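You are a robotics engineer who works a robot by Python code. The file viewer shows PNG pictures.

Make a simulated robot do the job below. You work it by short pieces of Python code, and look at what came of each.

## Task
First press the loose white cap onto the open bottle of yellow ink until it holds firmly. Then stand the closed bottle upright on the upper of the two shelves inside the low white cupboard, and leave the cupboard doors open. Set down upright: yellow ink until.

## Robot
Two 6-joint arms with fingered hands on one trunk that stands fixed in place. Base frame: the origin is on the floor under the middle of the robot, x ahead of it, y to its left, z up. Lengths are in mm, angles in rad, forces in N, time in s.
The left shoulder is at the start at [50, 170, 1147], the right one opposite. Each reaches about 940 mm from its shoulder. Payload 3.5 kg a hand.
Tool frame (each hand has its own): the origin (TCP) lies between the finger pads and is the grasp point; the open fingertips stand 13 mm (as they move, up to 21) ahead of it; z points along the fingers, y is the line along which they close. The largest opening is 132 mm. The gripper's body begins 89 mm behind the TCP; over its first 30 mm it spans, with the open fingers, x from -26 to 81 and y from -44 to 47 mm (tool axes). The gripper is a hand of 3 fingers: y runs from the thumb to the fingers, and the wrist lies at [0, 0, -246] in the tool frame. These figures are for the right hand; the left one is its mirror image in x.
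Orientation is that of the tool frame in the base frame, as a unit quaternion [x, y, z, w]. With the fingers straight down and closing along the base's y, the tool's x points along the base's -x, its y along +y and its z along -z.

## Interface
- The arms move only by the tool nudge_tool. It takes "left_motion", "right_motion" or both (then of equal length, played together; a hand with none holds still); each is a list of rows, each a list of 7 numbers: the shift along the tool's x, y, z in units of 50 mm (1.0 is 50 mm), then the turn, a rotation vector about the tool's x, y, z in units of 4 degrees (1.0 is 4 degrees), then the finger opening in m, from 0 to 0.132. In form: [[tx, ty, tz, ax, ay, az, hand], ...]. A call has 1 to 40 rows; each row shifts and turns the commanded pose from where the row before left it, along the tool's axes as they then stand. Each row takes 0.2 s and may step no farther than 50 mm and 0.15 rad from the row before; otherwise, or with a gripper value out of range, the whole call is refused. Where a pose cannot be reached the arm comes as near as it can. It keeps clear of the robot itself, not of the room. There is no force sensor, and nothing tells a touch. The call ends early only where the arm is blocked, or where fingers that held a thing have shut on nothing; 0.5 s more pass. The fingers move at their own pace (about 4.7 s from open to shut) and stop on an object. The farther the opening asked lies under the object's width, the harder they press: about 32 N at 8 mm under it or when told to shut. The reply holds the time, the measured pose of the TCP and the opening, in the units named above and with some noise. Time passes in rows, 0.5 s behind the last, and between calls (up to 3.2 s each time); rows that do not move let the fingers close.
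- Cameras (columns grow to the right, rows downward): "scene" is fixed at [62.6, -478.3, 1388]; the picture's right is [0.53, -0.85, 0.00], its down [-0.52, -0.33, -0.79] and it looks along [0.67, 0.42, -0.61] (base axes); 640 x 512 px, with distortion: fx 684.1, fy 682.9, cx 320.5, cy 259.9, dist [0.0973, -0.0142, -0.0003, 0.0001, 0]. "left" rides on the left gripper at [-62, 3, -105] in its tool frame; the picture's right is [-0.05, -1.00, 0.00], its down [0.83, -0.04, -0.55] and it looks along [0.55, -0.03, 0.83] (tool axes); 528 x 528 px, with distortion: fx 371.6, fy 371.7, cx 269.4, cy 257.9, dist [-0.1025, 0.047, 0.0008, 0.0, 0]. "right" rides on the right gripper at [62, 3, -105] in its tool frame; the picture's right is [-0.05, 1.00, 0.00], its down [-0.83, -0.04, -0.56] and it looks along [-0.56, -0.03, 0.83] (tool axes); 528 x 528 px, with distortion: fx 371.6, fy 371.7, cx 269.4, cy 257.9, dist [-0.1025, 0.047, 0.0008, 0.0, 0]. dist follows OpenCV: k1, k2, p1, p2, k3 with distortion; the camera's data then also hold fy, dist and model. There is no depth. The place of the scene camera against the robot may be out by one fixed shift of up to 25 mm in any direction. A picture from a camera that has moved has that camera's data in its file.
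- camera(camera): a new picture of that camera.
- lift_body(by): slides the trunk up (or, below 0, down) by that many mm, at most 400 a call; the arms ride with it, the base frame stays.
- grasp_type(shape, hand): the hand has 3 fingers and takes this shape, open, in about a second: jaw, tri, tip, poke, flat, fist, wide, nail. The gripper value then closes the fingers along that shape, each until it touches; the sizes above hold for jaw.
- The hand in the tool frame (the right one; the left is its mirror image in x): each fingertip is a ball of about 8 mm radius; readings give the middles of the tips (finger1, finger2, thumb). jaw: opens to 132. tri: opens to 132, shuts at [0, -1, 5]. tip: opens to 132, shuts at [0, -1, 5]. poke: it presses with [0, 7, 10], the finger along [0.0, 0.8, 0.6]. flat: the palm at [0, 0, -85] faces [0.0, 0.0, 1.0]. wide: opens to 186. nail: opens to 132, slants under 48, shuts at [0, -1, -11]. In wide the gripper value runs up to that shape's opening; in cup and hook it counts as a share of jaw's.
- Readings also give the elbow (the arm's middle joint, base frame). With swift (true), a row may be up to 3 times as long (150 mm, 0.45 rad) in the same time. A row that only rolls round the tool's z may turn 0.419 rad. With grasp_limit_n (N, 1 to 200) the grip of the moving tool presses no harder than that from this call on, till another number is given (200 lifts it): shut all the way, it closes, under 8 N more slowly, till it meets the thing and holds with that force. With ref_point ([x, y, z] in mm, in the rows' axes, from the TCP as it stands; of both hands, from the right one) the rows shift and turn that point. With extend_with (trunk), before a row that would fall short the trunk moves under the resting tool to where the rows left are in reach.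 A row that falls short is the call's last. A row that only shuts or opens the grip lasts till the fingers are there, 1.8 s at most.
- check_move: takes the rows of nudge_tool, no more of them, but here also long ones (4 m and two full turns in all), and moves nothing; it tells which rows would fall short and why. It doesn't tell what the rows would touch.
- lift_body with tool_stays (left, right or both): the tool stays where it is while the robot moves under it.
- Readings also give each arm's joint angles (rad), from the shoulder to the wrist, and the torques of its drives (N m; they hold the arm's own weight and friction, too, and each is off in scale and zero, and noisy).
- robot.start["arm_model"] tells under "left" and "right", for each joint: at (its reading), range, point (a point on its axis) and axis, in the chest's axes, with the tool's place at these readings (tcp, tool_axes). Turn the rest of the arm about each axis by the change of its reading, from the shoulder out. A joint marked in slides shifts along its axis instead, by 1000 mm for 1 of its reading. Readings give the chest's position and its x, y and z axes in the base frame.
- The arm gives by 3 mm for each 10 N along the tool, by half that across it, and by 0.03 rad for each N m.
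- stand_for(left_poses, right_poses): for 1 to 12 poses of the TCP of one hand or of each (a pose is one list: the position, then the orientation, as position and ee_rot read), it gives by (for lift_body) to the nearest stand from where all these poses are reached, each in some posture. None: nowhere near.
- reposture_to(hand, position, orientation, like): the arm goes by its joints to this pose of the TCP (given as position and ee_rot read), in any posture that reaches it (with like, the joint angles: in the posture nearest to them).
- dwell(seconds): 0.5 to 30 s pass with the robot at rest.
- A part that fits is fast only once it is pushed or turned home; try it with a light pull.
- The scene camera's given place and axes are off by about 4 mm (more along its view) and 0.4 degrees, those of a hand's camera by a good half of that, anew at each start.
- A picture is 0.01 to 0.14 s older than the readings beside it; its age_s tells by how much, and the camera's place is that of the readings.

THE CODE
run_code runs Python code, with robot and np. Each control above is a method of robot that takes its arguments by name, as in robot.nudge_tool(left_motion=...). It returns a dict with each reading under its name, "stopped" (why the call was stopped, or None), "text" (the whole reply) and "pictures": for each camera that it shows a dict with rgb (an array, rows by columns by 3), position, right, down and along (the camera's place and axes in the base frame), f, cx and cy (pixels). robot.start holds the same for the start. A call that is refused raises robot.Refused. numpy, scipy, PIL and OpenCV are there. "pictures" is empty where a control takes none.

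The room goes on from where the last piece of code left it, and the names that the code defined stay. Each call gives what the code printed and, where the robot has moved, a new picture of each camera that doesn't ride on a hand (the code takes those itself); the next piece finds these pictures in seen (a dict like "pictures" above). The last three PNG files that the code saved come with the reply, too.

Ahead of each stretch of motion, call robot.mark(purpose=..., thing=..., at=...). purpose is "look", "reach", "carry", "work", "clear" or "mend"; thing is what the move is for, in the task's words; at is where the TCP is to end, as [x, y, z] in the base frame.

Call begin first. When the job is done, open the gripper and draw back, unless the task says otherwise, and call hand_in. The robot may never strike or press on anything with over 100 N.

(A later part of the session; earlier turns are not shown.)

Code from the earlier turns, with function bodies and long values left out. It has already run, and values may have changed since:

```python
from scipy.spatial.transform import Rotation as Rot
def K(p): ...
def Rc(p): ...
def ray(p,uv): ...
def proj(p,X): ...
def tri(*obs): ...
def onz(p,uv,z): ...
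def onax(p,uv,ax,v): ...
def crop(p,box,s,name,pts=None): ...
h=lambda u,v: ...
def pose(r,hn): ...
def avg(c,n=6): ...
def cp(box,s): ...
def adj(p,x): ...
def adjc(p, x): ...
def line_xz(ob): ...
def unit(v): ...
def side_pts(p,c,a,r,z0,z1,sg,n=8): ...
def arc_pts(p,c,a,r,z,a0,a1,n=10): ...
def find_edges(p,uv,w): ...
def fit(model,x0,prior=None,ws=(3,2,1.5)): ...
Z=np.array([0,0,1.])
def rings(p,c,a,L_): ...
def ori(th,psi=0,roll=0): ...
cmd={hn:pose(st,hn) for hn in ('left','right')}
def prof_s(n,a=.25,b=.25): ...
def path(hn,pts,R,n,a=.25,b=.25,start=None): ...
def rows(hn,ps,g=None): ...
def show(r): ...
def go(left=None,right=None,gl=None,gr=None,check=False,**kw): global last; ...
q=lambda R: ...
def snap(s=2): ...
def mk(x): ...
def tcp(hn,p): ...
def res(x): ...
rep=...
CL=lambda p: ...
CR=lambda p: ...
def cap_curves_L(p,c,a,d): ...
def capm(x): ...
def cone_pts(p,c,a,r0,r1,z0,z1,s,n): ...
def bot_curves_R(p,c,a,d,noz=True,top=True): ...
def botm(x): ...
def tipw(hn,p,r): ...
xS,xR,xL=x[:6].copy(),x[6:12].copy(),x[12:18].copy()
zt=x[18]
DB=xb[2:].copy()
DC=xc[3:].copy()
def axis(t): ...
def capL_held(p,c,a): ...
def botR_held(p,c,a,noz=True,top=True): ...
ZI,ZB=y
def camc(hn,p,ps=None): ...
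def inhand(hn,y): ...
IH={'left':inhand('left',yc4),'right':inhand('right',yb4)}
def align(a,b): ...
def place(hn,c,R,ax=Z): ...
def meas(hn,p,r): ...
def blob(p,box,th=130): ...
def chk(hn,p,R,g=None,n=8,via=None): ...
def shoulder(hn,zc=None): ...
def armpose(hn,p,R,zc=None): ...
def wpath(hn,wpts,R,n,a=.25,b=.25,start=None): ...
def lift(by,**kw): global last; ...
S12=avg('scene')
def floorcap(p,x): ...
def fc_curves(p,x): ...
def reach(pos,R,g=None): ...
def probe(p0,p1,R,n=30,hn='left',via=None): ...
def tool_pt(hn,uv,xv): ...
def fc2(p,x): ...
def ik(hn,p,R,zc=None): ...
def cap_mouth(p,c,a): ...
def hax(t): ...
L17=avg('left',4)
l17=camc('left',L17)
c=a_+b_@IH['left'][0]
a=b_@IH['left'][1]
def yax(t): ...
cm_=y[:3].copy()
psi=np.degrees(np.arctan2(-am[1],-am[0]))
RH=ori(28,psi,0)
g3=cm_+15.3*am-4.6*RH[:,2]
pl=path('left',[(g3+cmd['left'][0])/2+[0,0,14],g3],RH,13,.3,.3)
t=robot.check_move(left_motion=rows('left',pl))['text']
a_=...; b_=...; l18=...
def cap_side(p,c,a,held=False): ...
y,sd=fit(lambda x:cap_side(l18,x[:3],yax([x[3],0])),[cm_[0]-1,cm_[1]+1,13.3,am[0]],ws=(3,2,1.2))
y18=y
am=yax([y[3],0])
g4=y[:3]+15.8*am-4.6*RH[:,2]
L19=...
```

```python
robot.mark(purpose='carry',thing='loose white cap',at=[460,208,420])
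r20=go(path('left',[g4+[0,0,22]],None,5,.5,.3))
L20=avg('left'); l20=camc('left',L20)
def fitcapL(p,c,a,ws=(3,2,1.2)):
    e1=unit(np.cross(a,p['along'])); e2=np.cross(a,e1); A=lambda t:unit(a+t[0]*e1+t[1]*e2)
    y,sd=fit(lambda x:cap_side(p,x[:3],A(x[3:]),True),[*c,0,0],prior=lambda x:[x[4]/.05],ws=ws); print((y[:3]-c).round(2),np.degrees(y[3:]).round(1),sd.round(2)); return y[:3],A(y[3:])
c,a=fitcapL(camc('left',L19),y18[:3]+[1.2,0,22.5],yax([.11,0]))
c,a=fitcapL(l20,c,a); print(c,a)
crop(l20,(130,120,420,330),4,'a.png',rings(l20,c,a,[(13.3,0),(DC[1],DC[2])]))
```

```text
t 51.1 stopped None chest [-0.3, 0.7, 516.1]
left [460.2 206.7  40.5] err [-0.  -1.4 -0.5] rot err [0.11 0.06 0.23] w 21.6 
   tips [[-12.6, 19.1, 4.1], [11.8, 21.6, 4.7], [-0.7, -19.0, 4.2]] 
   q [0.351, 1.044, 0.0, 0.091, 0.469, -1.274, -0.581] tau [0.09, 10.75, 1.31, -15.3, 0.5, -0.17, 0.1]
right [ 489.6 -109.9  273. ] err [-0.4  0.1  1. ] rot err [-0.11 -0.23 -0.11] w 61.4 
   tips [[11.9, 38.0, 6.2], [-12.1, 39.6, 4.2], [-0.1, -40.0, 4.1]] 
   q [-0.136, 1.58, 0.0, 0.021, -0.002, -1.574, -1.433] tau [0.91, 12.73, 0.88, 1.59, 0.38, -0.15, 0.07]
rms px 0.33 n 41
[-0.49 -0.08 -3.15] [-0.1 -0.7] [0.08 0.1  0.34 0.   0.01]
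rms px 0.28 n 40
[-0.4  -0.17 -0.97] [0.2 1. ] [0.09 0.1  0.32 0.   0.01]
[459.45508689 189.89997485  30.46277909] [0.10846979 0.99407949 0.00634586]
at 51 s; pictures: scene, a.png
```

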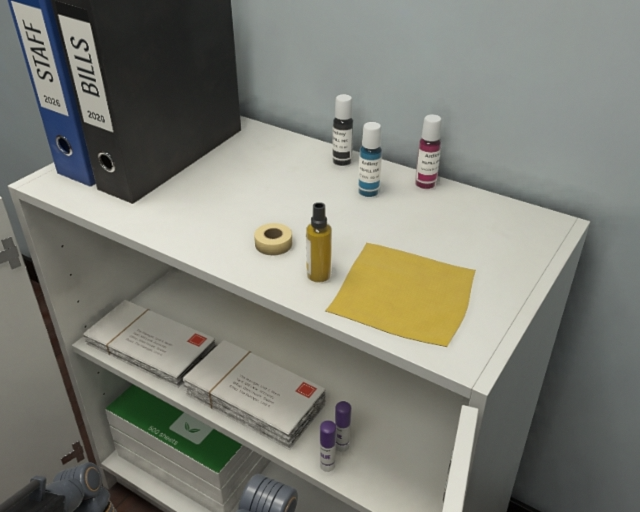

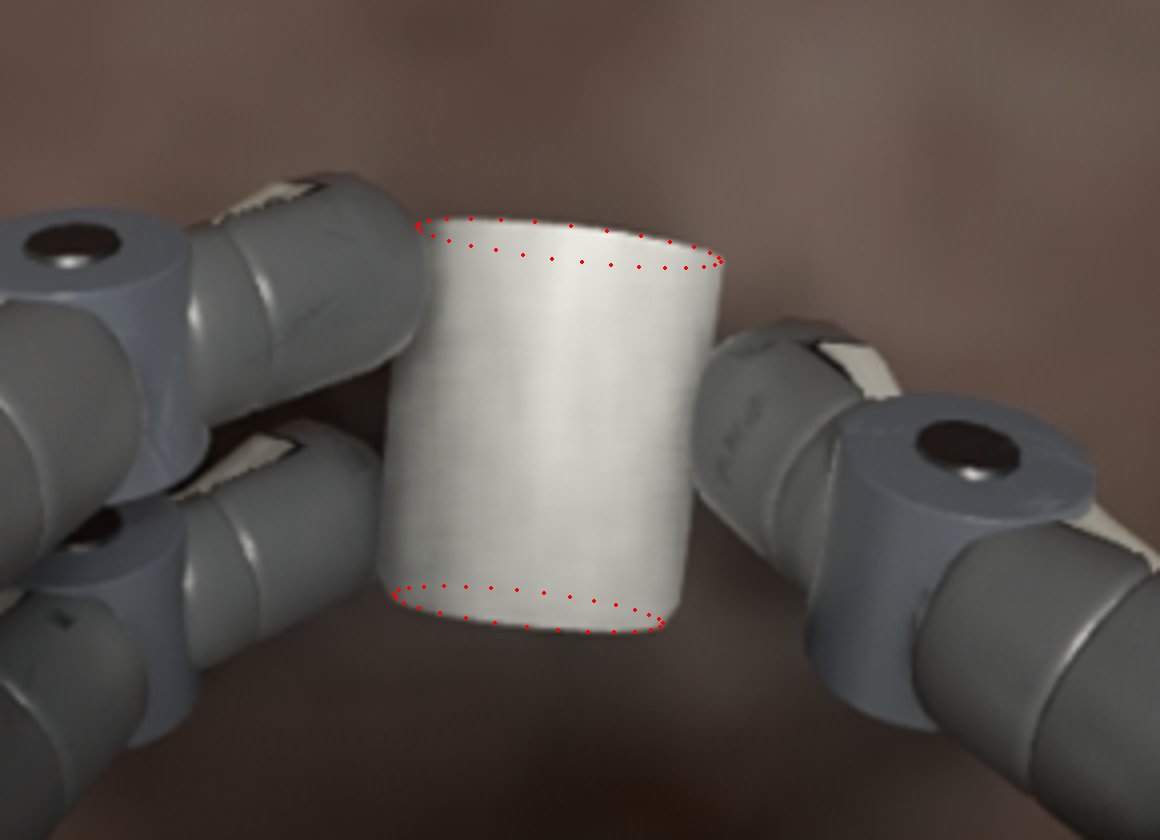

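```python
a=unit([.108,.994,0]); c=np.array([459.9,190.0,35.3])
a_,b_=cmd['left']; IH['left']=(b_.T@(c-a_),b_.T@a); print(IH['left'])
r=lift(380)
L21,R21=avg('left'),avg('right'); c21=dict(cmd); l21=camc('left',L21)
def held(hn,ps=None): a_,b_=ps or cmd[hn]; return a_+b_@IH[hn][0],b_@IH[hn][1]
crop(l21,(130,120,420,330),4,'a.png',rings(l21,*held('left'),[(13.3,0),(DC[1],DC[2])]))
s12=adj(S12,xS)
def bot_scene(p,c):
    return [(p,side_pts(p,c,Z,DB[0],10,72,-1,8)),(p,side_pts(p,c,Z,DB[0],10,72,1,8))]+[(p,cone_pts(p,c,Z,DB[2],DB[3],100,110,s,6)) for s in (1,-1)]+[(p,arc_pts(p,c,Z,DB[3],DB[4],120,240,6))]
y,sd=fit(lambda x:bot_scene(s12,np.array([x[0],x[1],zt])),[659,-82]); print('bottle by scene',y.round(1))
```

```text
(array([-13.2761315 ,   0.39747983,  13.51469362]), array([ 0.88093939,  0.06740684, -0.46840378]))
t 56.6 stopped None chest [0.7, -1.0, 894.6]
left [462.2 206.1 420.7] err [ 2.  -2.  -0.3] rot err [0.11 0.06 0.23] w 21.6 
   tips [[-12.6, 19.1, 4.1], [11.8, 21.6, 4.7], [-0.7, -19.0, 4.2]] 
   q [0.351, 1.044, 0.0, 0.091, 0.471, -1.272, -0.579] tau [0.02, 11.2, 1.3, -15.88, 0.46, -0.19, 0.13]
right [ 489.4 -110.6  652.4] err [-0.6 -0.6  0.4] rot err [-0.11 -0.23 -0.11] w 61.4 
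   tips [[11.9, 38.0, 6.2], [-12.1, 39.6, 4.2], [-0.1, -40.0, 4.1]] 
   q [-0.136, 1.58, 0.0, 0.021, -0.003, -1.576, -1.433] tau [0.98, 13.11, 0.1, 1.65, 0.34, -0.14, 0.08]
[-380.0, 330.0]
rms px 0.31 n 34
bottle by scene [659.5 -82.1]
at 57 s; pictures: scene, a.png
```

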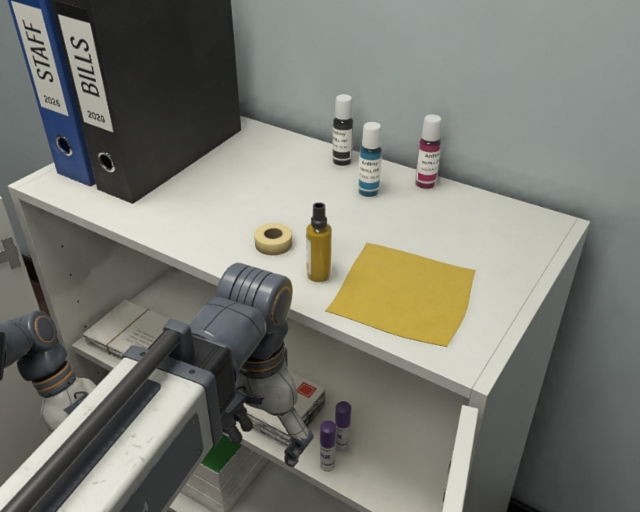

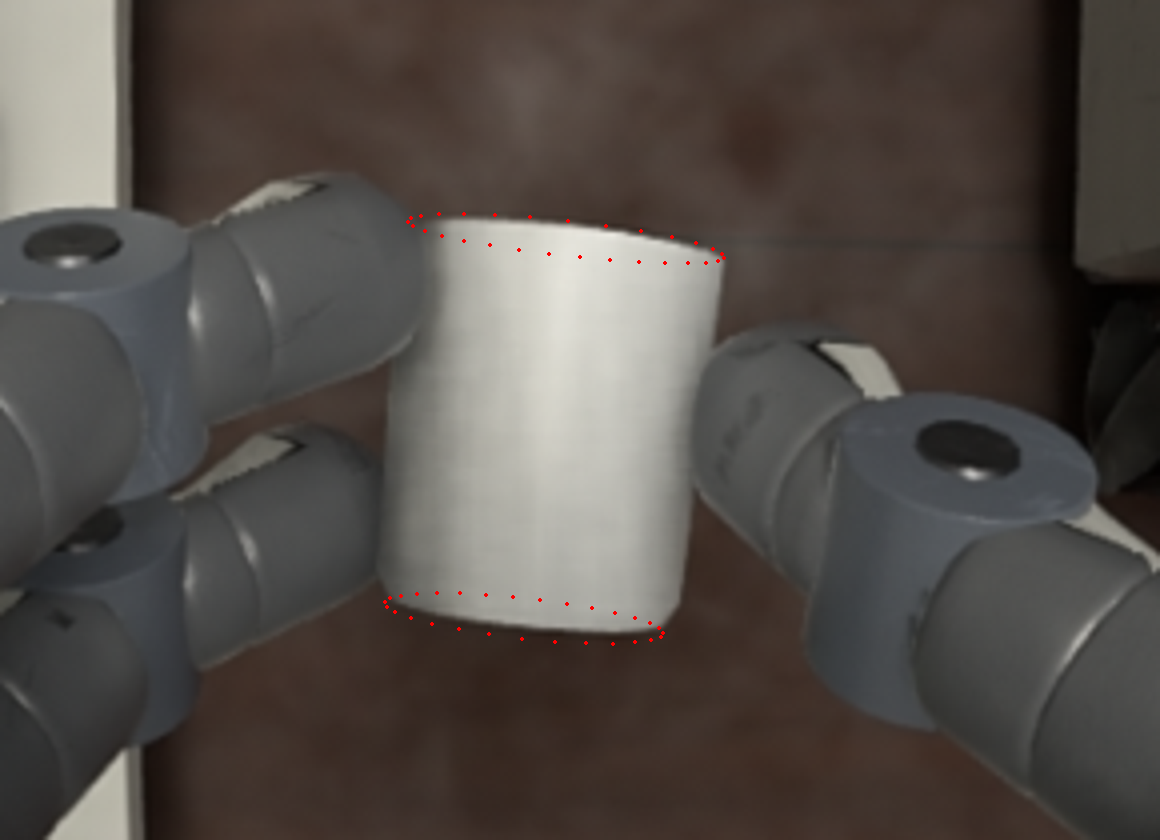

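```python
def spheres(hn,ps,w):
    sx=1 if hn=='right' else -1; t=w/2+8.5
    dj=np.interp(w,[12,41,60,99,132],[26,39,46,60,72]); mj=np.interp(w,[12,41,99,132],[44,52,56,58]); o=[]
    for x_,s in ((12,1),(-12,1),(0,-1)):
        K_=np.array([[x_,s*t,5,8.3],[x_,s*dj,-15,11.5],[x_,s*mj,-43,14],[x_,s*36,-88,12]])
        for i in range(3):
            for u in (0,.33,.66): o.append(K_[i]*(1-u)+K_[i+1]*u)
    o+=[[0,y_,-112,29] for y_ in (-20,0,20)]+[[0,0,-150,31],[0,0,-180,31],[0,0,-205,38],[0,0,-246,52],[sx*62,3,-110,22],[sx*40,0,-115,12],[sx*52,0,-135,10],[-sx*32,0,-125,16]]
    o=np.array(o,float); return ps[0]+o[:,:3]@ps[1].T,o[:,3]
def dbox(Pt,lo,hi): return np.linalg.norm(np.maximum(np.maximum(np.array(lo)-Pt,Pt-np.array(hi)),0),axis=1)
def dcyl(Pt,c,r,z0,z1): return np.hypot(np.maximum(np.linalg.norm(Pt[:,:2]-c,axis=1)-r,0),np.maximum(np.maximum(z0-Pt[:,2],Pt[:,2]-z1),0))
def ddoor(Pt,a,b):
    a=np.array(a,float);b=np.array(b,float); u=np.clip((Pt[:,:2]-a)@(b-a)/((b-a)@(b-a)),0,1)
    return np.hypot(np.maximum(np.linalg.norm(Pt[:,:2]-a-np.outer(u,b-a),axis=1)-9,0),np.maximum(Pt[:,2]-796,0))
ENV={'top':lambda X:dbox(X,[584,-351,780],[984,452,798]),'shelf':lambda X:dbox(X,[595,-351,427],[984,452,446]),'side':lambda X:dbox(X,[584,-351,0],[984,-333,798]),
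'env':lambda X:dbox(X,[612,-55,446],[735,420,490]),'glue':lambda X:np.minimum(dcyl(X,[627,-119],11,446,548),dcyl(X,[672,-121],11,446,548)),'binder':lambda X:dbox(X,[640,254,798],[984,452,1120]),
'tape':lambda X:dcyl(X,[684,9],27,798,822),'doorR':lambda X:ddoor(X,[561,-341],[166,-446]),'doorL':lambda X:ddoor(X,[561,450],[166,555]),'bottle':lambda X:dcyl(X,[659,-82],17,798,911)}
def clear(hn,pss,w,skip=(),extra=None):
    out={}
    for k,f in ENV.items():
        if k in skip: continue
        ds=[]
        for ps in pss:
            X,rr=spheres(hn,ps,w)
            if extra: c,a=held(hn,ps); X=np.vstack([X]+[c+a*z for z,_ in extra]); rr=np.r_[rr,[e for _,e in extra]]
            ds.append((f(X)-rr).min())
        if min(ds)<60: out[k]=(round(float(min(ds))),int(np.argmin(ds)))
    return out
def hh(a,b,wl,wr):
    X,r1=spheres('left',a,wl);Y,r2_=spheres('right',b,wr); return round(float((np.linalg.norm(X[:,None]-Y[None],axis=2)-r1[:,None]-r2_[None]).min()),1)
def fk_w(hn,w,qs):
    v=w-shoulder(hn); A=Rot.from_euler('ZY',[np.arctan2(v[1],v[0]),-np.arcsin(v[2]/np.linalg.norm(v))]).as_matrix()
    e=(-qs[0],-qs[1],np.pi/2-qs[2]) if hn=='left' else (qs[0],-qs[1],qs[2]+np.pi/2)
    R=A@Rot.from_euler('XYX',e).as_matrix()@ori(90); return w+246*R[:,2],R
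def ikx(hn,p,R):
    v=p-246*R[:,2]-shoulder(hn); A=Rot.from_euler('ZY',[np.arctan2(v[1],v[0]),-np.arcsin(v[2]/np.linalg.norm(v))]).as_matrix()
    e=Rot.from_matrix(A.T@R@ori(90).T).as_euler('XYX'); qs=np.array((-e[0],-e[1],np.pi/2-e[2]) if hn=='left' else (e[0],-e[1],e[2]-np.pi/2)); return (qs+np.pi)%(2*np.pi)-np.pi
def jpath(hn,wvia,end,n,ease=lambda s:s,a=.25,b=.35):
    ws=[w for w,_ in path(hn,list(wvia)+[end[0]-246*end[1][:,2]],None,n,a,b,start=(cmd[hn][0]-246*cmd[hn][1][:,2],cmd[hn][1]))]
    q0,q1_=ikx(hn,*cmd[hn]),ikx(hn,*end); s=np.clip(prof_s(n,a,b),0,1)
    return [fk_w(hn,w,q0+(q1_-q0)*ease(u)) for w,u in zip(ws,s)]
B=np.array([659.0,-82.2,zt])
RB2=ori(61,45,0); gb2=B+[0,0,42]-4.3*RB2[:,2]
RL2=ori(62,-75,180); hov=place('left',B+[0,0,112.5+10],RL2)
print('right grasp',ik('right',gb2,RB2),clear('right',[(gb2,RB2)],32),'left hover',ik('left',*hov))
for z_ in (122,92,83): print(z_,hh(place('left',B+[0,0,z_],RL2),(gb2,RB2),23,32),hh(place('left',B+[0,0,z_],RL2),(gb2,RB2),50,32))
N=26
preL=place('left',B+[-14,50,112.5+30],RL2); preR=(gb2-62*RB2[:,2],RB2)
pl=jpath('left',[[462,300,900],[480,260,1100]],preL,N)
pr=jpath('right',[[485,-130,1060],[475,-230,1090]],preR,N,ease=lambda s:np.array([s,s**2.2,s]))
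print(np.array([np.r_[a[0].round(),ik('left',*a),b[0].round(),ik('right',*b),hh(a,b,23,61)] for a,b in zip(pl,pr)]))
print(clear('left',pl,23,extra=[(16,21)]),clear('right',pr,61))
print(robot.check_move(left_motion=rows('left',pl),right_motion=rows('right',pr))['text'])
for hn,ps in (('left',pl),('right',pr)):
    rr=np.array(rows(hn,ps)); print(np.linalg.norm(rr[:,:3],axis=1).max()*50,np.radians(np.linalg.norm(rr[:,3:6],axis=1).max()*4))
```

```text
right grasp [ -8.4    8.2  463.8    0.9   -1.11  -2.66] {'top': (23, 0), 'tape': (51, 0), 'bottle': (-1, 0)} left hover [ -3.5   15.7  583.3    1.02  -1.46  -2.69]
122 41.5 35.2
92 16.5 11.3
83 8.4 3.4
[[ 461.    208.    423.     20.3   -30.    510.6     0.47   -1.28   -0.6   490.   -109.    653.      7.7     0.5   444.      0.     -1.58   -1.44
   259.5 ]
 [ 463.    206.    430.     20.2   -29.3   507.1     0.48   -1.28   -0.62  492.   -106.    657.      7.7     0.9   443.9     0.02   -1.58   -1.46
   255.5 ]
 [ 467.    204.    442.     20.1   -28.3   501.4     0.49   -1.29   -0.67  495.   -102.    663.      7.6     1.7   443.7     0.03   -1.58   -1.48
   249.  ]
 [ 472.    200.    459.     19.9   -26.7   493.6     0.51   -1.3    -0.73  498.    -96.    672.      7.4     2.8   443.6     0.06   -1.58   -1.52
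   240.5 ]
 [ 480.    196.    481.     19.7   -24.6   484.4     0.53   -1.31   -0.81  503.    -89.    684.      7.2     4.2   443.6     0.1    -1.57   -1.56
   230.6 ]
 [ 489.    190.    508.     19.3   -22.    474.      0.56   -1.32   -0.91  509.    -81.    699.      6.8     5.9   443.8     0.14   -1.57   -1.62
   220.  ]
 [ 499.    183.    540.     18.9   -18.7   463.3     0.59   -1.33   -1.02  517.    -72.    717.      6.2     7.8   444.5     0.19   -1.57   -1.69
   209.6 ]
 [ 511.    176.    573.     18.4   -15.3   454.5     0.62   -1.35   -1.14  525.    -64.    736.      5.6     9.8   445.5     0.24   -1.56   -1.76
   197.9 ]
 [ 522.    169.    607.     17.9   -11.7   447.6     0.65   -1.37   -1.25  533.    -58.    756.      4.8    11.6   446.7     0.29   -1.55   -1.82
   177.7 ]
 [ 533.    161.    642.     17.3    -8.1   442.9     0.68   -1.38   -1.37  541.    -54.    776.      3.9    13.4   448.3     0.34   -1.54   -1.89
   159.6 ]
 [ 544.    152.    677.     16.6    -4.4   440.5     0.72   -1.39   -1.49  550.    -52.    797.      2.8    15.1   449.9     0.39   -1.52   -1.96
   144.  ]
 [ 555.    142.    712.     15.9    -0.7   440.5     0.75   -1.41   -1.6   558.    -52.    817.      1.4    16.6   451.6     0.44   -1.51   -2.03
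   131.3 ]
 [ 565.    131.    748.     15.      3.    443.1     0.78   -1.42   -1.72  567.    -55.    836.     -0.1    17.9   453.1     0.49   -1.49   -2.09
   121.7 ]
 [ 575.    119.    783.     14.1     6.5   448.4     0.81   -1.44   -1.83  575.    -61.    853.     -1.9    18.9   454.2     0.54   -1.47   -2.16
   115.6 ]
 [ 584.    105.    819.     12.9     9.9   456.6     0.84   -1.45   -1.95  583.    -70.    867.     -4.     19.5   454.5     0.6    -1.45   -2.23
   108.9 ]
 [ 593.     90.    853.     11.6    13.    467.8     0.87   -1.47   -2.06  590.    -80.    877.     -6.1    19.5   453.8     0.65   -1.42   -2.3
   101.7 ]
 [ 601.     72.    886.     10.1    15.6   482.2     0.91   -1.48   -2.18  596.    -91.    881.     -8.1    19.    452.1     0.7    -1.39   -2.36
    94.2 ]
 [ 610.     54.    913.      8.5    17.6   498.7     0.94   -1.5    -2.29  601.   -100.    883.     -9.8    18.1   449.8     0.74   -1.36   -2.43
    90.2 ]
 [ 617.     36.    933.      6.9    18.7   515.6     0.96   -1.51   -2.38  605.   -106.    882.    -11.1    17.    447.5     0.79   -1.33   -2.48
    86.5 ]
 [ 625.     19.    946.      5.4    19.2   531.4     0.99   -1.52   -2.47  608.   -111.    880.    -12.1    16.    445.4     0.82   -1.31   -2.53
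    84.  ]
 [ 631.      5.    954.      4.2    19.2   545.      1.     -1.53   -2.54  611.   -115.    878.    -12.8    15.    443.6     0.85   -1.29   -2.57
    81.8 ]
 [ 636.     -7.    957.      3.2    18.9   556.1     1.02   -1.54   -2.59  614.   -118.    876.    -13.4    14.2   442.1     0.88   -1.27   -2.61
    79.8 ]
 [ 640.    -16.    958.      2.5    18.6   564.4     1.03   -1.54   -2.64  615.   -120.    874.    -13.8    13.5   441.      0.9    -1.25   -2.63
    78.2 ]
 [ 643.    -22.    959.      2.     18.3   570.3     1.04   -1.55   -2.67  617.   -122.    873.    -14.     13.    440.2     0.91   -1.24   -2.65
    76.9 ]
 [ 645.    -25.    959.      1.7    18.1   573.8     1.05   -1.55   -2.69  618.   -123.    872.    -14.2    12.7   439.7     0.92   -1.24   -2.66
    76.1 ]
 [ 645.    -26.    959.      1.6    18.    574.9     1.05   -1.55   -2.7   618.   -123.    872.    -14.2    12.6   439.6     0.92   -1.23   -2.66
    75.8 ]]
{'top': (-14, 13), 'binder': (29, 25), 'bottle': (36, 25)} {'top': (-2, 11), 'bottle': (22, 15)}
every row is in reach
left fingertips at the last pose, as now bent (base frame): [[626.0, -31.0, 947.0], [629.0, -42.0, 969.0], [665.0, -26.0, 956.0]]
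right fingertips at the last pose, as now bent (base frame): [[589.0, -97.0, 860.0], [596.0, -88.0, 881.0], [647.0, -149.0, 871.0]]
38.95138714143109 0.1725782339731166
22.32622363811196 0.09047129800108542
at 57 s; pictures: scene
```

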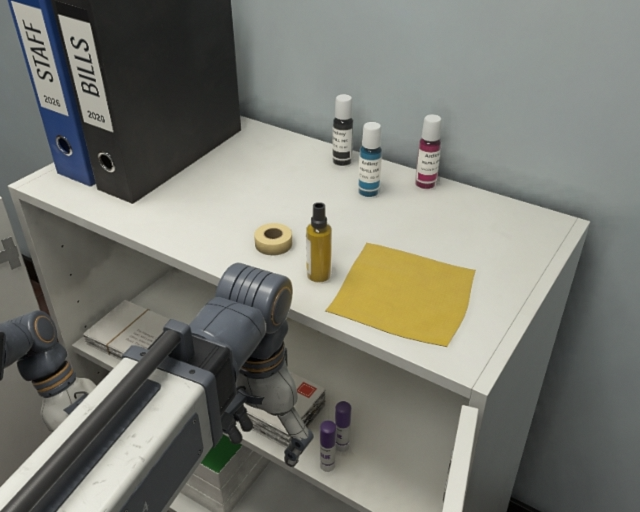

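```python
for pR in (25,35,45,55):
    row=[]
    for pL in (-60,-70,-80):
        R_a=ori(61,pR,0); g=B+[0,0,38]-4.3*R_a[:,2]; pz=place('left',B+[0,0,82],ori(62,pL,180))
        row.append((pL,hh(pz,(g,R_a),23,32),hh(pz,(g,R_a),45,32)))
    print(pR,row,ik('right',g,R_a),clear('right',[(g,R_a)],32,skip=('bottle',)))
for pL in (-60,-70,-80): pz=place('left',B+[0,0,122],ori(62,pL,180)); print(pL,clear('left',[pz],23),ik('left',*pz))
```

```text
25 [(-60, 3.2, -0.0), (-70, 5.5, 2.4), (-80, 8.4, 4.2)] [ -0.7    8.6  415.2    0.57  -0.79  -2.22] {'top': (19, 0), 'tape': (43, 0)}
35 [(-60, 5.5, 2.4), (-70, 8.4, 4.2), (-80, 10.3, 6.1)] [ -5.     8.1  435.7    0.77  -0.93  -2.48] {'top': (19, 0), 'tape': (46, 0)}
45 [(-60, 8.4, 4.2), (-70, 10.3, 6.1), (-80, 12.2, 7.8)] [ -8.4    7.7  463.3    0.91  -1.1   -2.67] {'top': (19, 0), 'tape': (49, 0)}
55 [(-60, 10.3, 6.1), (-70, 12.2, 7.8), (-80, 13.4, 8.7)] [-10.7    7.2  495.9    0.99  -1.27  -2.81] {'top': (17, 0), 'tape': (53, 0)}
-60 {'bottle': (8, 0)} [ -6.1   17.2  532.5    0.89  -1.23  -2.49]
-70 {'bottle': (8, 0)} [ -4.2   16.2  565.4    0.99  -1.38  -2.63]
-80 {'bottle': (8, 0)} [ -3.1   15.2  601.4    1.05  -1.53  -2.74]
at 57 s; pictures: none, as the robot has not moved
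```

```python
from scipy.optimize import minimize
gb2=B+[0,0,38.5]-4.3*RB2[:,2]; RL2=ori(62,-70,180)
preL=place('left',B+[-12,34,112.5+22],RL2); preR=(gb2-55*RB2[:,2],RB2)
N=32
def mind(hn,pss,w,skip=(),extra=None):
    Xs=[];rs=[]
    for ps in pss:
        X,rr=spheres(hn,ps,w)
        if extra: c,a=held(hn,ps); X=np.vstack([X]+[c+a*z for z,_ in extra]); rr=np.r_[rr,[e for _,e in extra]]
        Xs.append(X);rs.append(rr)
    X=np.vstack(Xs);rr=np.concatenate(rs)
    return {k:(f(X)-rr).reshape(len(pss),-1).min(1) for k,f in ENV.items() if k not in skip}
def optpath(hn,end,x0,w,extra=None):
    dq=ikx(hn,*end)-ikx(hn,*cmd[hn])
    mkp=lambda x,n:jpath(hn,x[:6].reshape(2,3)*100,end,n,ease=lambda s:s+np.array([x[6]/dq[0],x[7]/dq[1],0])*np.sin(np.pi*s))
    def cost(x):
        ps=mkp(x,22); Pp=np.array([p for p,_ in ps]); W=np.array([p-246*Q[:,2] for p,Q in ps])
        c=np.linalg.norm(np.diff(Pp,axis=0),axis=1).sum()+.5*np.linalg.norm(np.diff(W,axis=0),axis=1).sum()+100*(x[6]**2+x[7]**2)
        for k,d in mind(hn,ps,w,extra=extra).items(): c+=(np.maximum((22 if k=='bottle' else 38)-d,0)**2).sum()
        return c+(np.maximum(432-np.linalg.norm(W-shoulder(hn),axis=1),0)**2).sum()
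    s=minimize(cost,x0,method='BFGS',options={'maxiter':30,'eps':1e-3}); print(s.fun,s.x.round(2)); return mkp(s.x,N)
pl=optpath('left',preL,[4.6,3,9,4.7,2.6,11.5,0,-.2],23,[(16,21)])
pr=optpath('right',preR,[4.85,-1.3,10.6,4.75,-2.3,10.9,0,-.2],61)
print(np.array([np.r_[a[0].round(),ik('left',*a)[2:],b[0].round(),ik('right',*b)[2:],hh(a,b,23,61)] for a,b in zip(pl,pr)])[::2])
print(clear('left',pl,23,extra=[(16,21)]),clear('right',pr,61))
print(robot.check_move(left_motion=rows('left',pl),right_motion=rows('right',pr))['text'])
for hn,ps in (('left',pl),('right',pr)):
    rr=np.array(rows(hn,ps)); print(np.linalg.norm(rr[:,:3],axis=1).max()*50,np.radians(np.linalg.norm(rr[:,3:6],axis=1).max()*4))
```

```text
897.7266340887296 [ 5.11  2.11  9.88  4.23  2.38  9.96  0.07 -0.25]
462.8653381170239 [ 5.09 -1.65 10.21  4.11 -1.77 11.35 -0.16 -0.33]
[[ 460.    207.    423.    511.2     0.47   -1.28   -0.59  490.   -110.    653.    444.2     0.     -1.58   -1.44  260.1 ]
 [ 462.    200.    435.    506.      0.49   -1.3    -0.64  490.   -111.    659.    444.7     0.01   -1.59   -1.47  254.  ]
 [ 465.    185.    461.    496.2     0.52   -1.34   -0.73  491.   -111.    671.    445.6     0.03   -1.62   -1.52  242.6 ]
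 [ 470.    164.    500.    482.7     0.57   -1.4    -0.87  491.   -112.    690.    446.4     0.06   -1.66   -1.6   227.9 ]
 [ 476.    139.    551.    467.5     0.63   -1.47   -1.04  491.   -111.    715.    446.7     0.1    -1.71   -1.71  210.1 ]
 [ 482.    116.    603.    454.8     0.7    -1.54   -1.23  493.   -108.    742.    446.2     0.15   -1.73   -1.82  172.4 ]
 [ 488.     95.    654.    445.1     0.75   -1.58   -1.41  498.   -103.    769.    445.      0.21   -1.74   -1.93  139.6 ]
 [ 497.     76.    704.    438.8     0.8    -1.61   -1.59  507.    -98.    798.    442.8     0.29   -1.72   -2.04  113.2 ]
 [ 508.     58.    755.    436.5     0.85   -1.61   -1.78  518.    -95.    828.    439.1     0.38   -1.68   -2.15   92.6 ]
 [ 522.     41.    806.    440.      0.89   -1.6    -1.96  532.   -101.    848.    433.8     0.48   -1.61   -2.26   75.2 ]
 [ 543.     21.    858.    455.6     0.92   -1.58   -2.14  550.   -105.    851.    431.5     0.59   -1.53   -2.37   57.2 ]
 [ 573.     -0.    895.    484.2     0.95   -1.54   -2.31  571.   -107.    854.    432.6     0.69   -1.43   -2.47   50.8 ]
 [ 601.    -17.    919.    511.8     0.97   -1.5    -2.44  590.   -110.    858.    435.1     0.78   -1.35   -2.55   50.1 ]
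 [ 623.    -30.    935.    533.4     0.99   -1.48   -2.53  606.   -113.    861.    437.7     0.85   -1.28   -2.61   54.2 ]
 [ 638.    -38.    945.    548.      1.     -1.46   -2.6   616.   -117.    864.    439.9     0.9    -1.24   -2.65   58.7 ]
 [ 646.    -42.    950.    555.4     1.     -1.45   -2.63  622.   -119.    865.    441.1     0.92   -1.22   -2.67   61.3 ]]
{'top': (35, 19), 'binder': (56, 31), 'bottle': (20, 29)} {'top': (37, 16), 'bottle': (32, 31)}
every row is in reach
left fingertips at the last pose, as now bent (base frame): [[628.0, -49.0, 939.0], [631.0, -60.0, 961.0], [666.0, -40.0, 948.0]]
right fingertips at the last pose, as now bent (base frame): [[593.0, -93.0, 853.0], [601.0, -84.0, 874.0], [652.0, -145.0, 864.0]]
29.906088951124772 0.14326632874584
16.175761982144437 0.08211093991185005
at 57 s; pictures: scene
```

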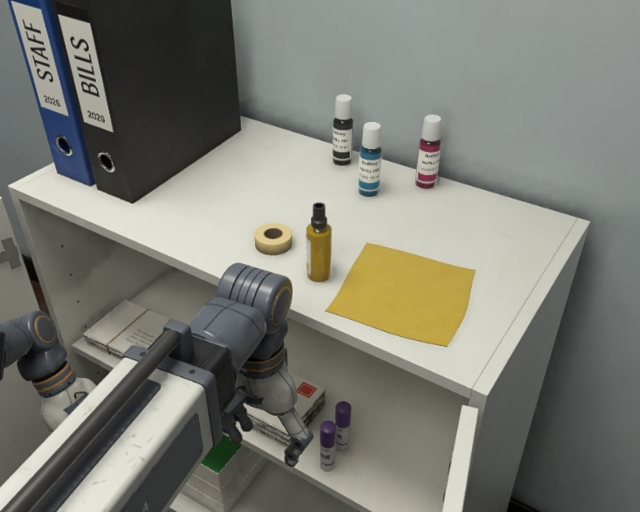

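```python
robot.mark(purpose='carry',thing='loose white cap to the open bottle of yellow ink',at=preL[0].round().tolist())
r22=go(pl,pr)
L22,R22=avg('left'),avg('right'); S22=avg('scene'); rep(L22,R22); c22=dict(cmd)
l22,q22,s22=camc('left',L22),camc('right',R22),adj(S22,xS)
BP=[(16,ZB),(16,ZI),(DB[1],DB[5]),(DB[1],92.5),(DB[3],DB[4])]; CP=[(13.3,0),(DC[1],DC[2])]
def ov(p,b=None,c=None): return np.vstack([rings(p,*(b or (B,Z)),BP),rings(p,*(c or held('left')),CP)])
crop(l22,(0,0,528,528),2,'left.png',ov(l22)); crop(q22,(0,0,528,528),2,'right.png',ov(q22)); crop(s22,(230,120,380,300),6,'a.png',ov(s22))
```

```text
t 64.0 stopped None chest [0.8, -1.3, 894.5]
left [646.3 -43.5 951.1] err [-0.3 -1.2  0.6] rot err [-0.14 -0.18  0.04] w 21.6 
   tips [[-12.6, 19.1, 4.1], [11.8, 21.6, 4.7], [-0.7, -19.0, 4.2]] 
   q [-0.012, 1.885, 0.0, 0.134, 1.004, -1.44, -2.634] tau [-0.15, 13.65, 1.35, 8.95, 0.96, 0.45, 0.12]
right [ 620.  -119.   866.9] err [-2.3 -0.1  1.6] rot err [-0.08 -0.05  0.1 ] w 61.4 
   tips [[11.9, 38.0, 6.2], [-12.1, 39.6, 4.2], [-0.1, -40.0, 4.1]] 
   q [0.239, 1.78, 0.0, 0.019, 0.922, -1.22, -2.67] tau [0.85, 13.55, 0.3, 6.5, 1.16, 0.32, 0.05]
left cam-derived [646.7 -43.7 951. ] [ 0.2 -1.4  0.5] [-0.06 -0.13  0.26]
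right cam-derived [ 620.4 -119.   865.4] [-1.9 -0.1  0.2] [-0.09 -0.14  0.15]
at 64 s; pictures: scene, left.png, right.png, a.png
```

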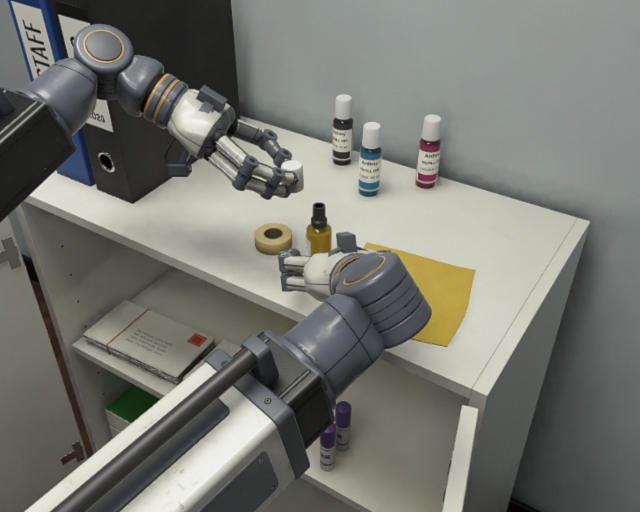

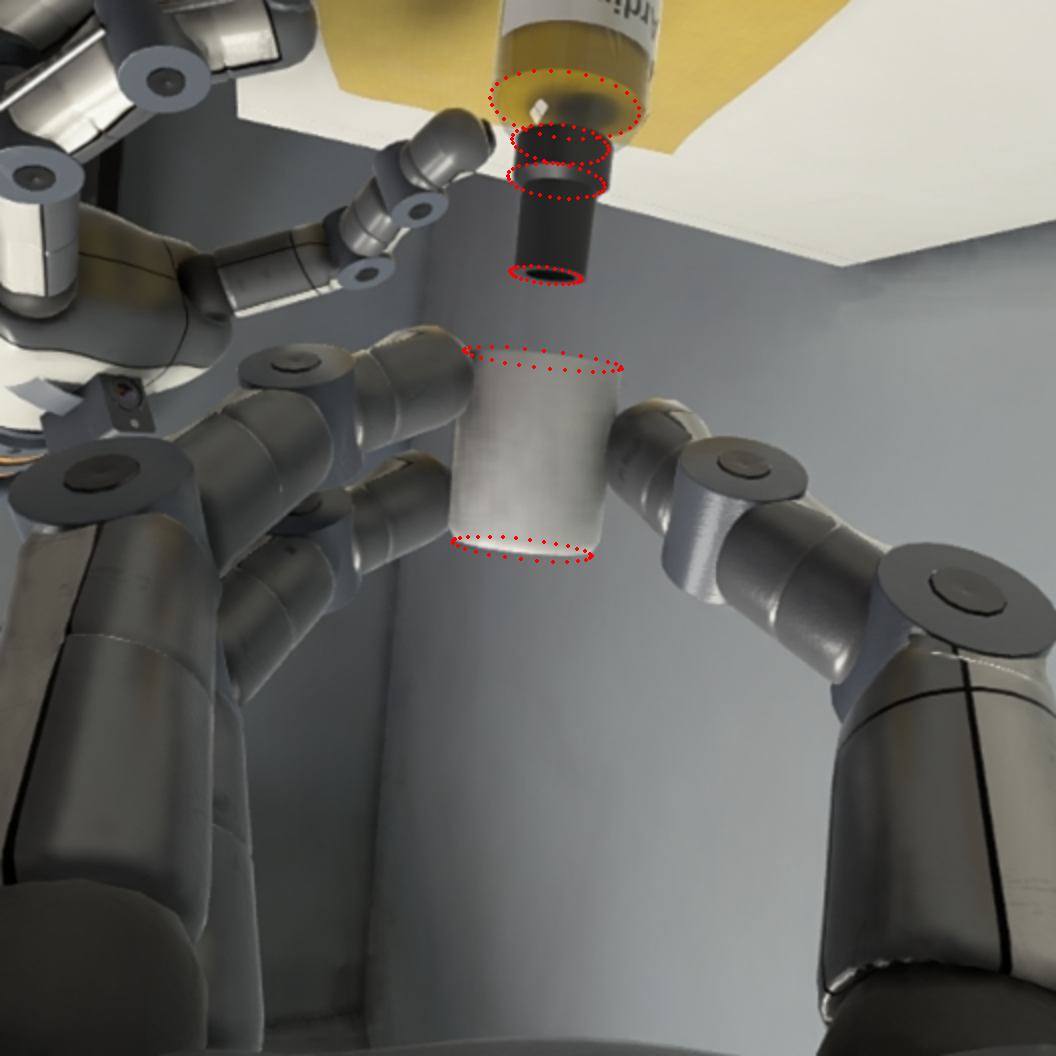

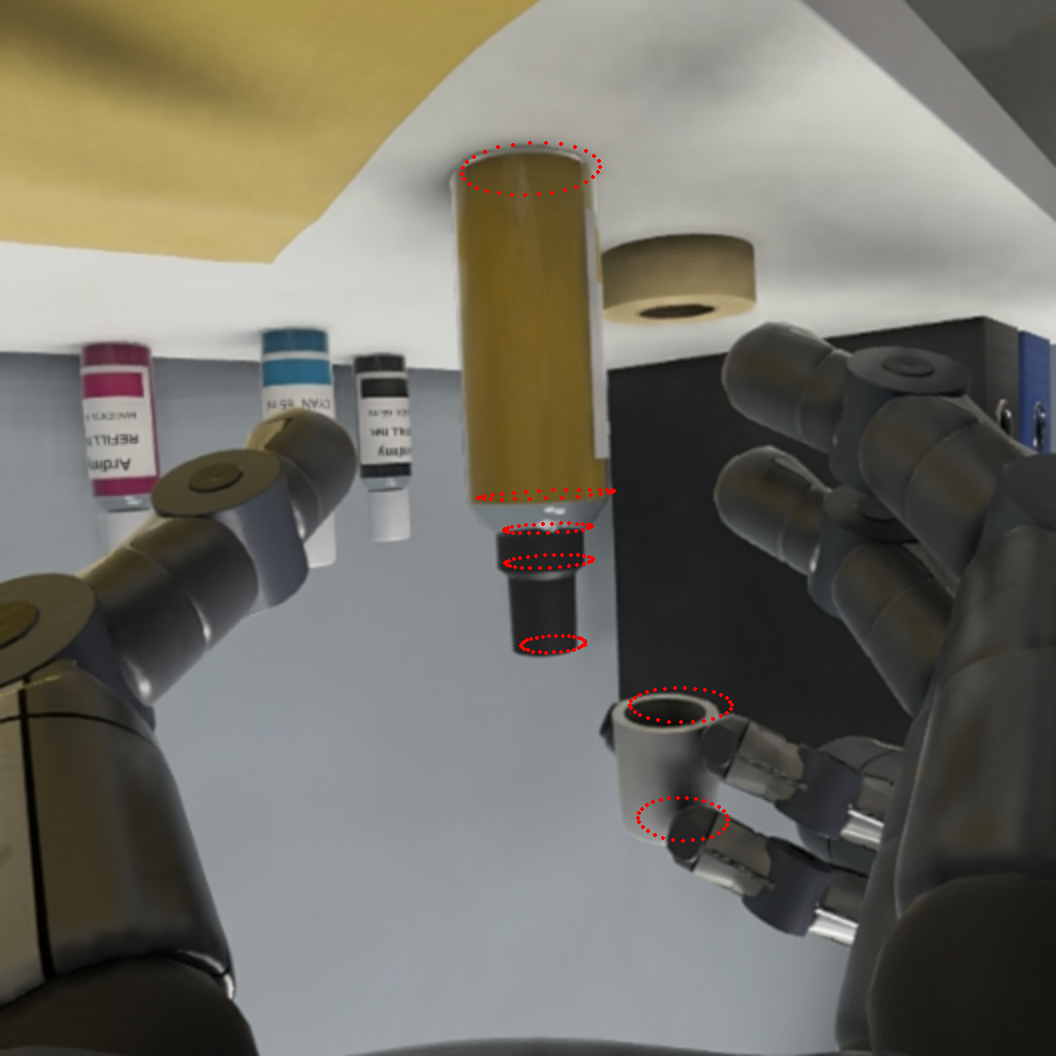

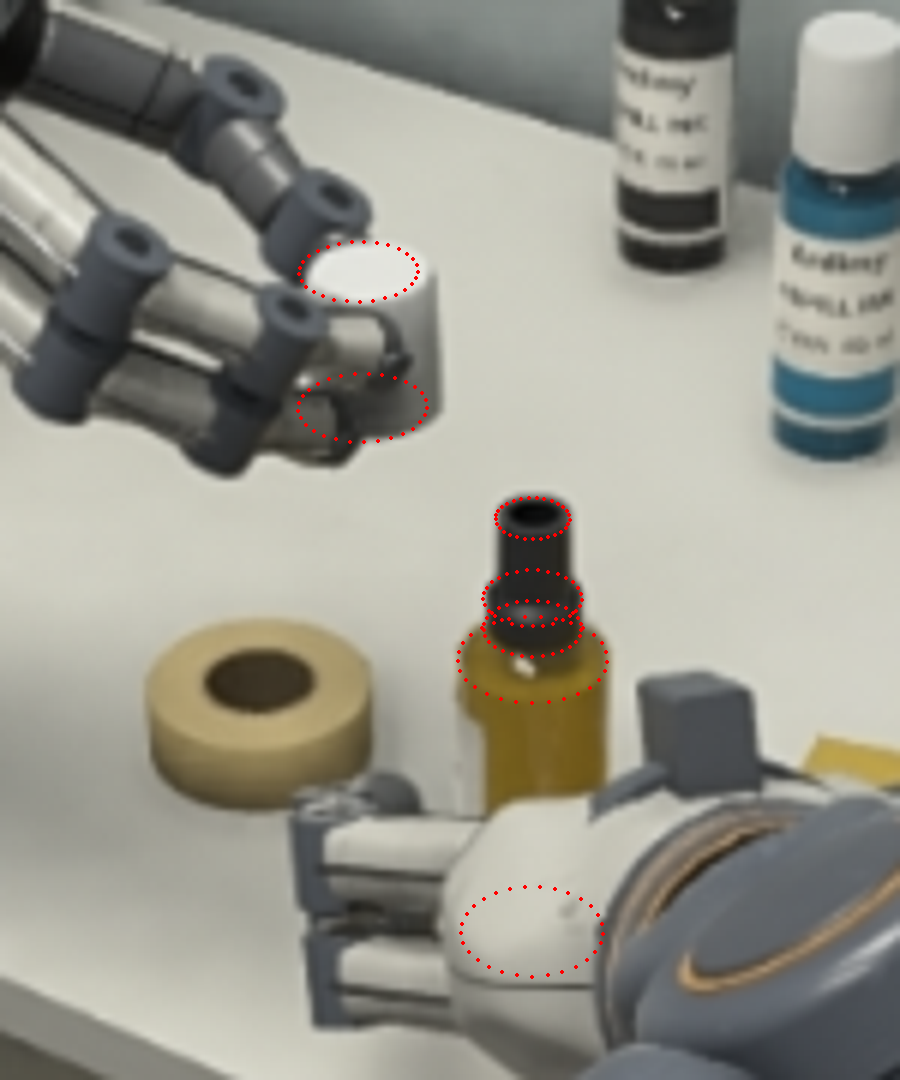

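```python
def shifted(p,d): o=dict(p); o['position']=p['position']+d; return o
yR,sd=fit(lambda x:bot_curves_R(q22,x[:3],axis(x[3:]),DB)+[(q22,arc_pts(q22,x[:3],axis(x[3:]),16,ZB,-55,55,12)),(q22,side_pts(q22,x[:3],axis(x[3:]),16,10,65,-1,10))],[*(B+[1.5,-1.3,1.3]),0,0],ws=(2.5,1.5,1)); print('R',(yR[:3]-B).round(2),np.degrees(yR[3:]).round(2),sd.round(2))
def botL(p,c,a,z1=110,top=True):
    o=[(p,side_pts(p,c,a,DB[1],85.5,91,s,5)) for s in (1,-1)]
    if z1>98: o+=[(p,cone_pts(p,c,a,DB[2],np.interp(z1,[97,110],DB[2:4]),97,z1,s,8)) for s in (1,-1)]
    if top: o+=[(p,arc_pts(p,c,a,DB[3],DB[4],120,240,8))]
    return o+[(p,arc_pts(p,c,a,DB[1],DB[5],-70,70,10))]
yL,sd=fit(lambda x:botL(l22,x[:3],Z),B+[1.2,.5,0],ws=(3,1.5,1)); print('L',(yL-B).round(2),sd.round(2))
lc,qc=shifted(l22,B-yL),shifted(q22,B+100*Z-yR[:3]-100*axis(yR[3:])); sc_=shifted(s22,B-[659.5,-82.1,zt])
def capL(p,c,a):
    r,rt,H=DC
    return [(p,side_pts(p,c,a,r,1,7,-1,6)),(p,side_pts(p,c,a,r,22,27,-1,5)),(p,arc_pts(p,c,a,r,0,-70,45,14)),(p,arc_pts(p,c,a,rt,H,-60,60,14))]
def capR(p,c,a,z1=28):
    r,rt,H=DC
    return [(p,side_pts(p,c,a,r,1,z1,-1,12)),(p,arc_pts(p,c,a,10.6,0,0,345,24)),(p,arc_pts(p,c,a,r,0,130,260,10))]
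c0_,a0_=held('left')
X=onz(qc,h(668,711),c0_[2]+.5); print(X,c0_)
yC,sd=fit(lambda x:capL(lc,x[:3],axis(x[3:]))+capR(qc,x[:3],axis(x[3:]))+[(sc_,side_pts(sc_,x[:3],axis(x[3:]),13.3,2,27,1,8))],[*(c0_+(B-yL)+[1,-2.5,0]),0,0],ws=(3,2,1.2)); print((yC[:3]-c0_).round(2),np.degrees(yC[3:]).round(2),sd.round(3))
cp_=(yC[:3],axis(yC[3:]))
crop(lc,(190,30,350,300),4,'left.png',ov(lc,None,cp_)); crop(qc,(230,240,400,440),6,'right.png',ov(qc,None,cp_)); crop(sc_,(260,140,350,250),9,'a.png',ov(sc_,None,cp_))
```

```text
rms px 0.16 n 59
R [ 2.2  -0.34  1.34] [0.31 0.11] [0.56 0.57 0.14 0.01 0.01]
rms px 0.24 n 42
L [ 1.59 -1.58 -1.12] [0.15 0.38 0.15]
[646.8 -50.1 933. ] [647.         -48.2        932.50336399]
rms px 0.42 n 72
[ 0.24 -2.72  0.87] [ 0.65 -0.01] [0.08  0.097 0.041 0.004 0.004]
at 64 s; pictures: left.png, right.png, a.png
```

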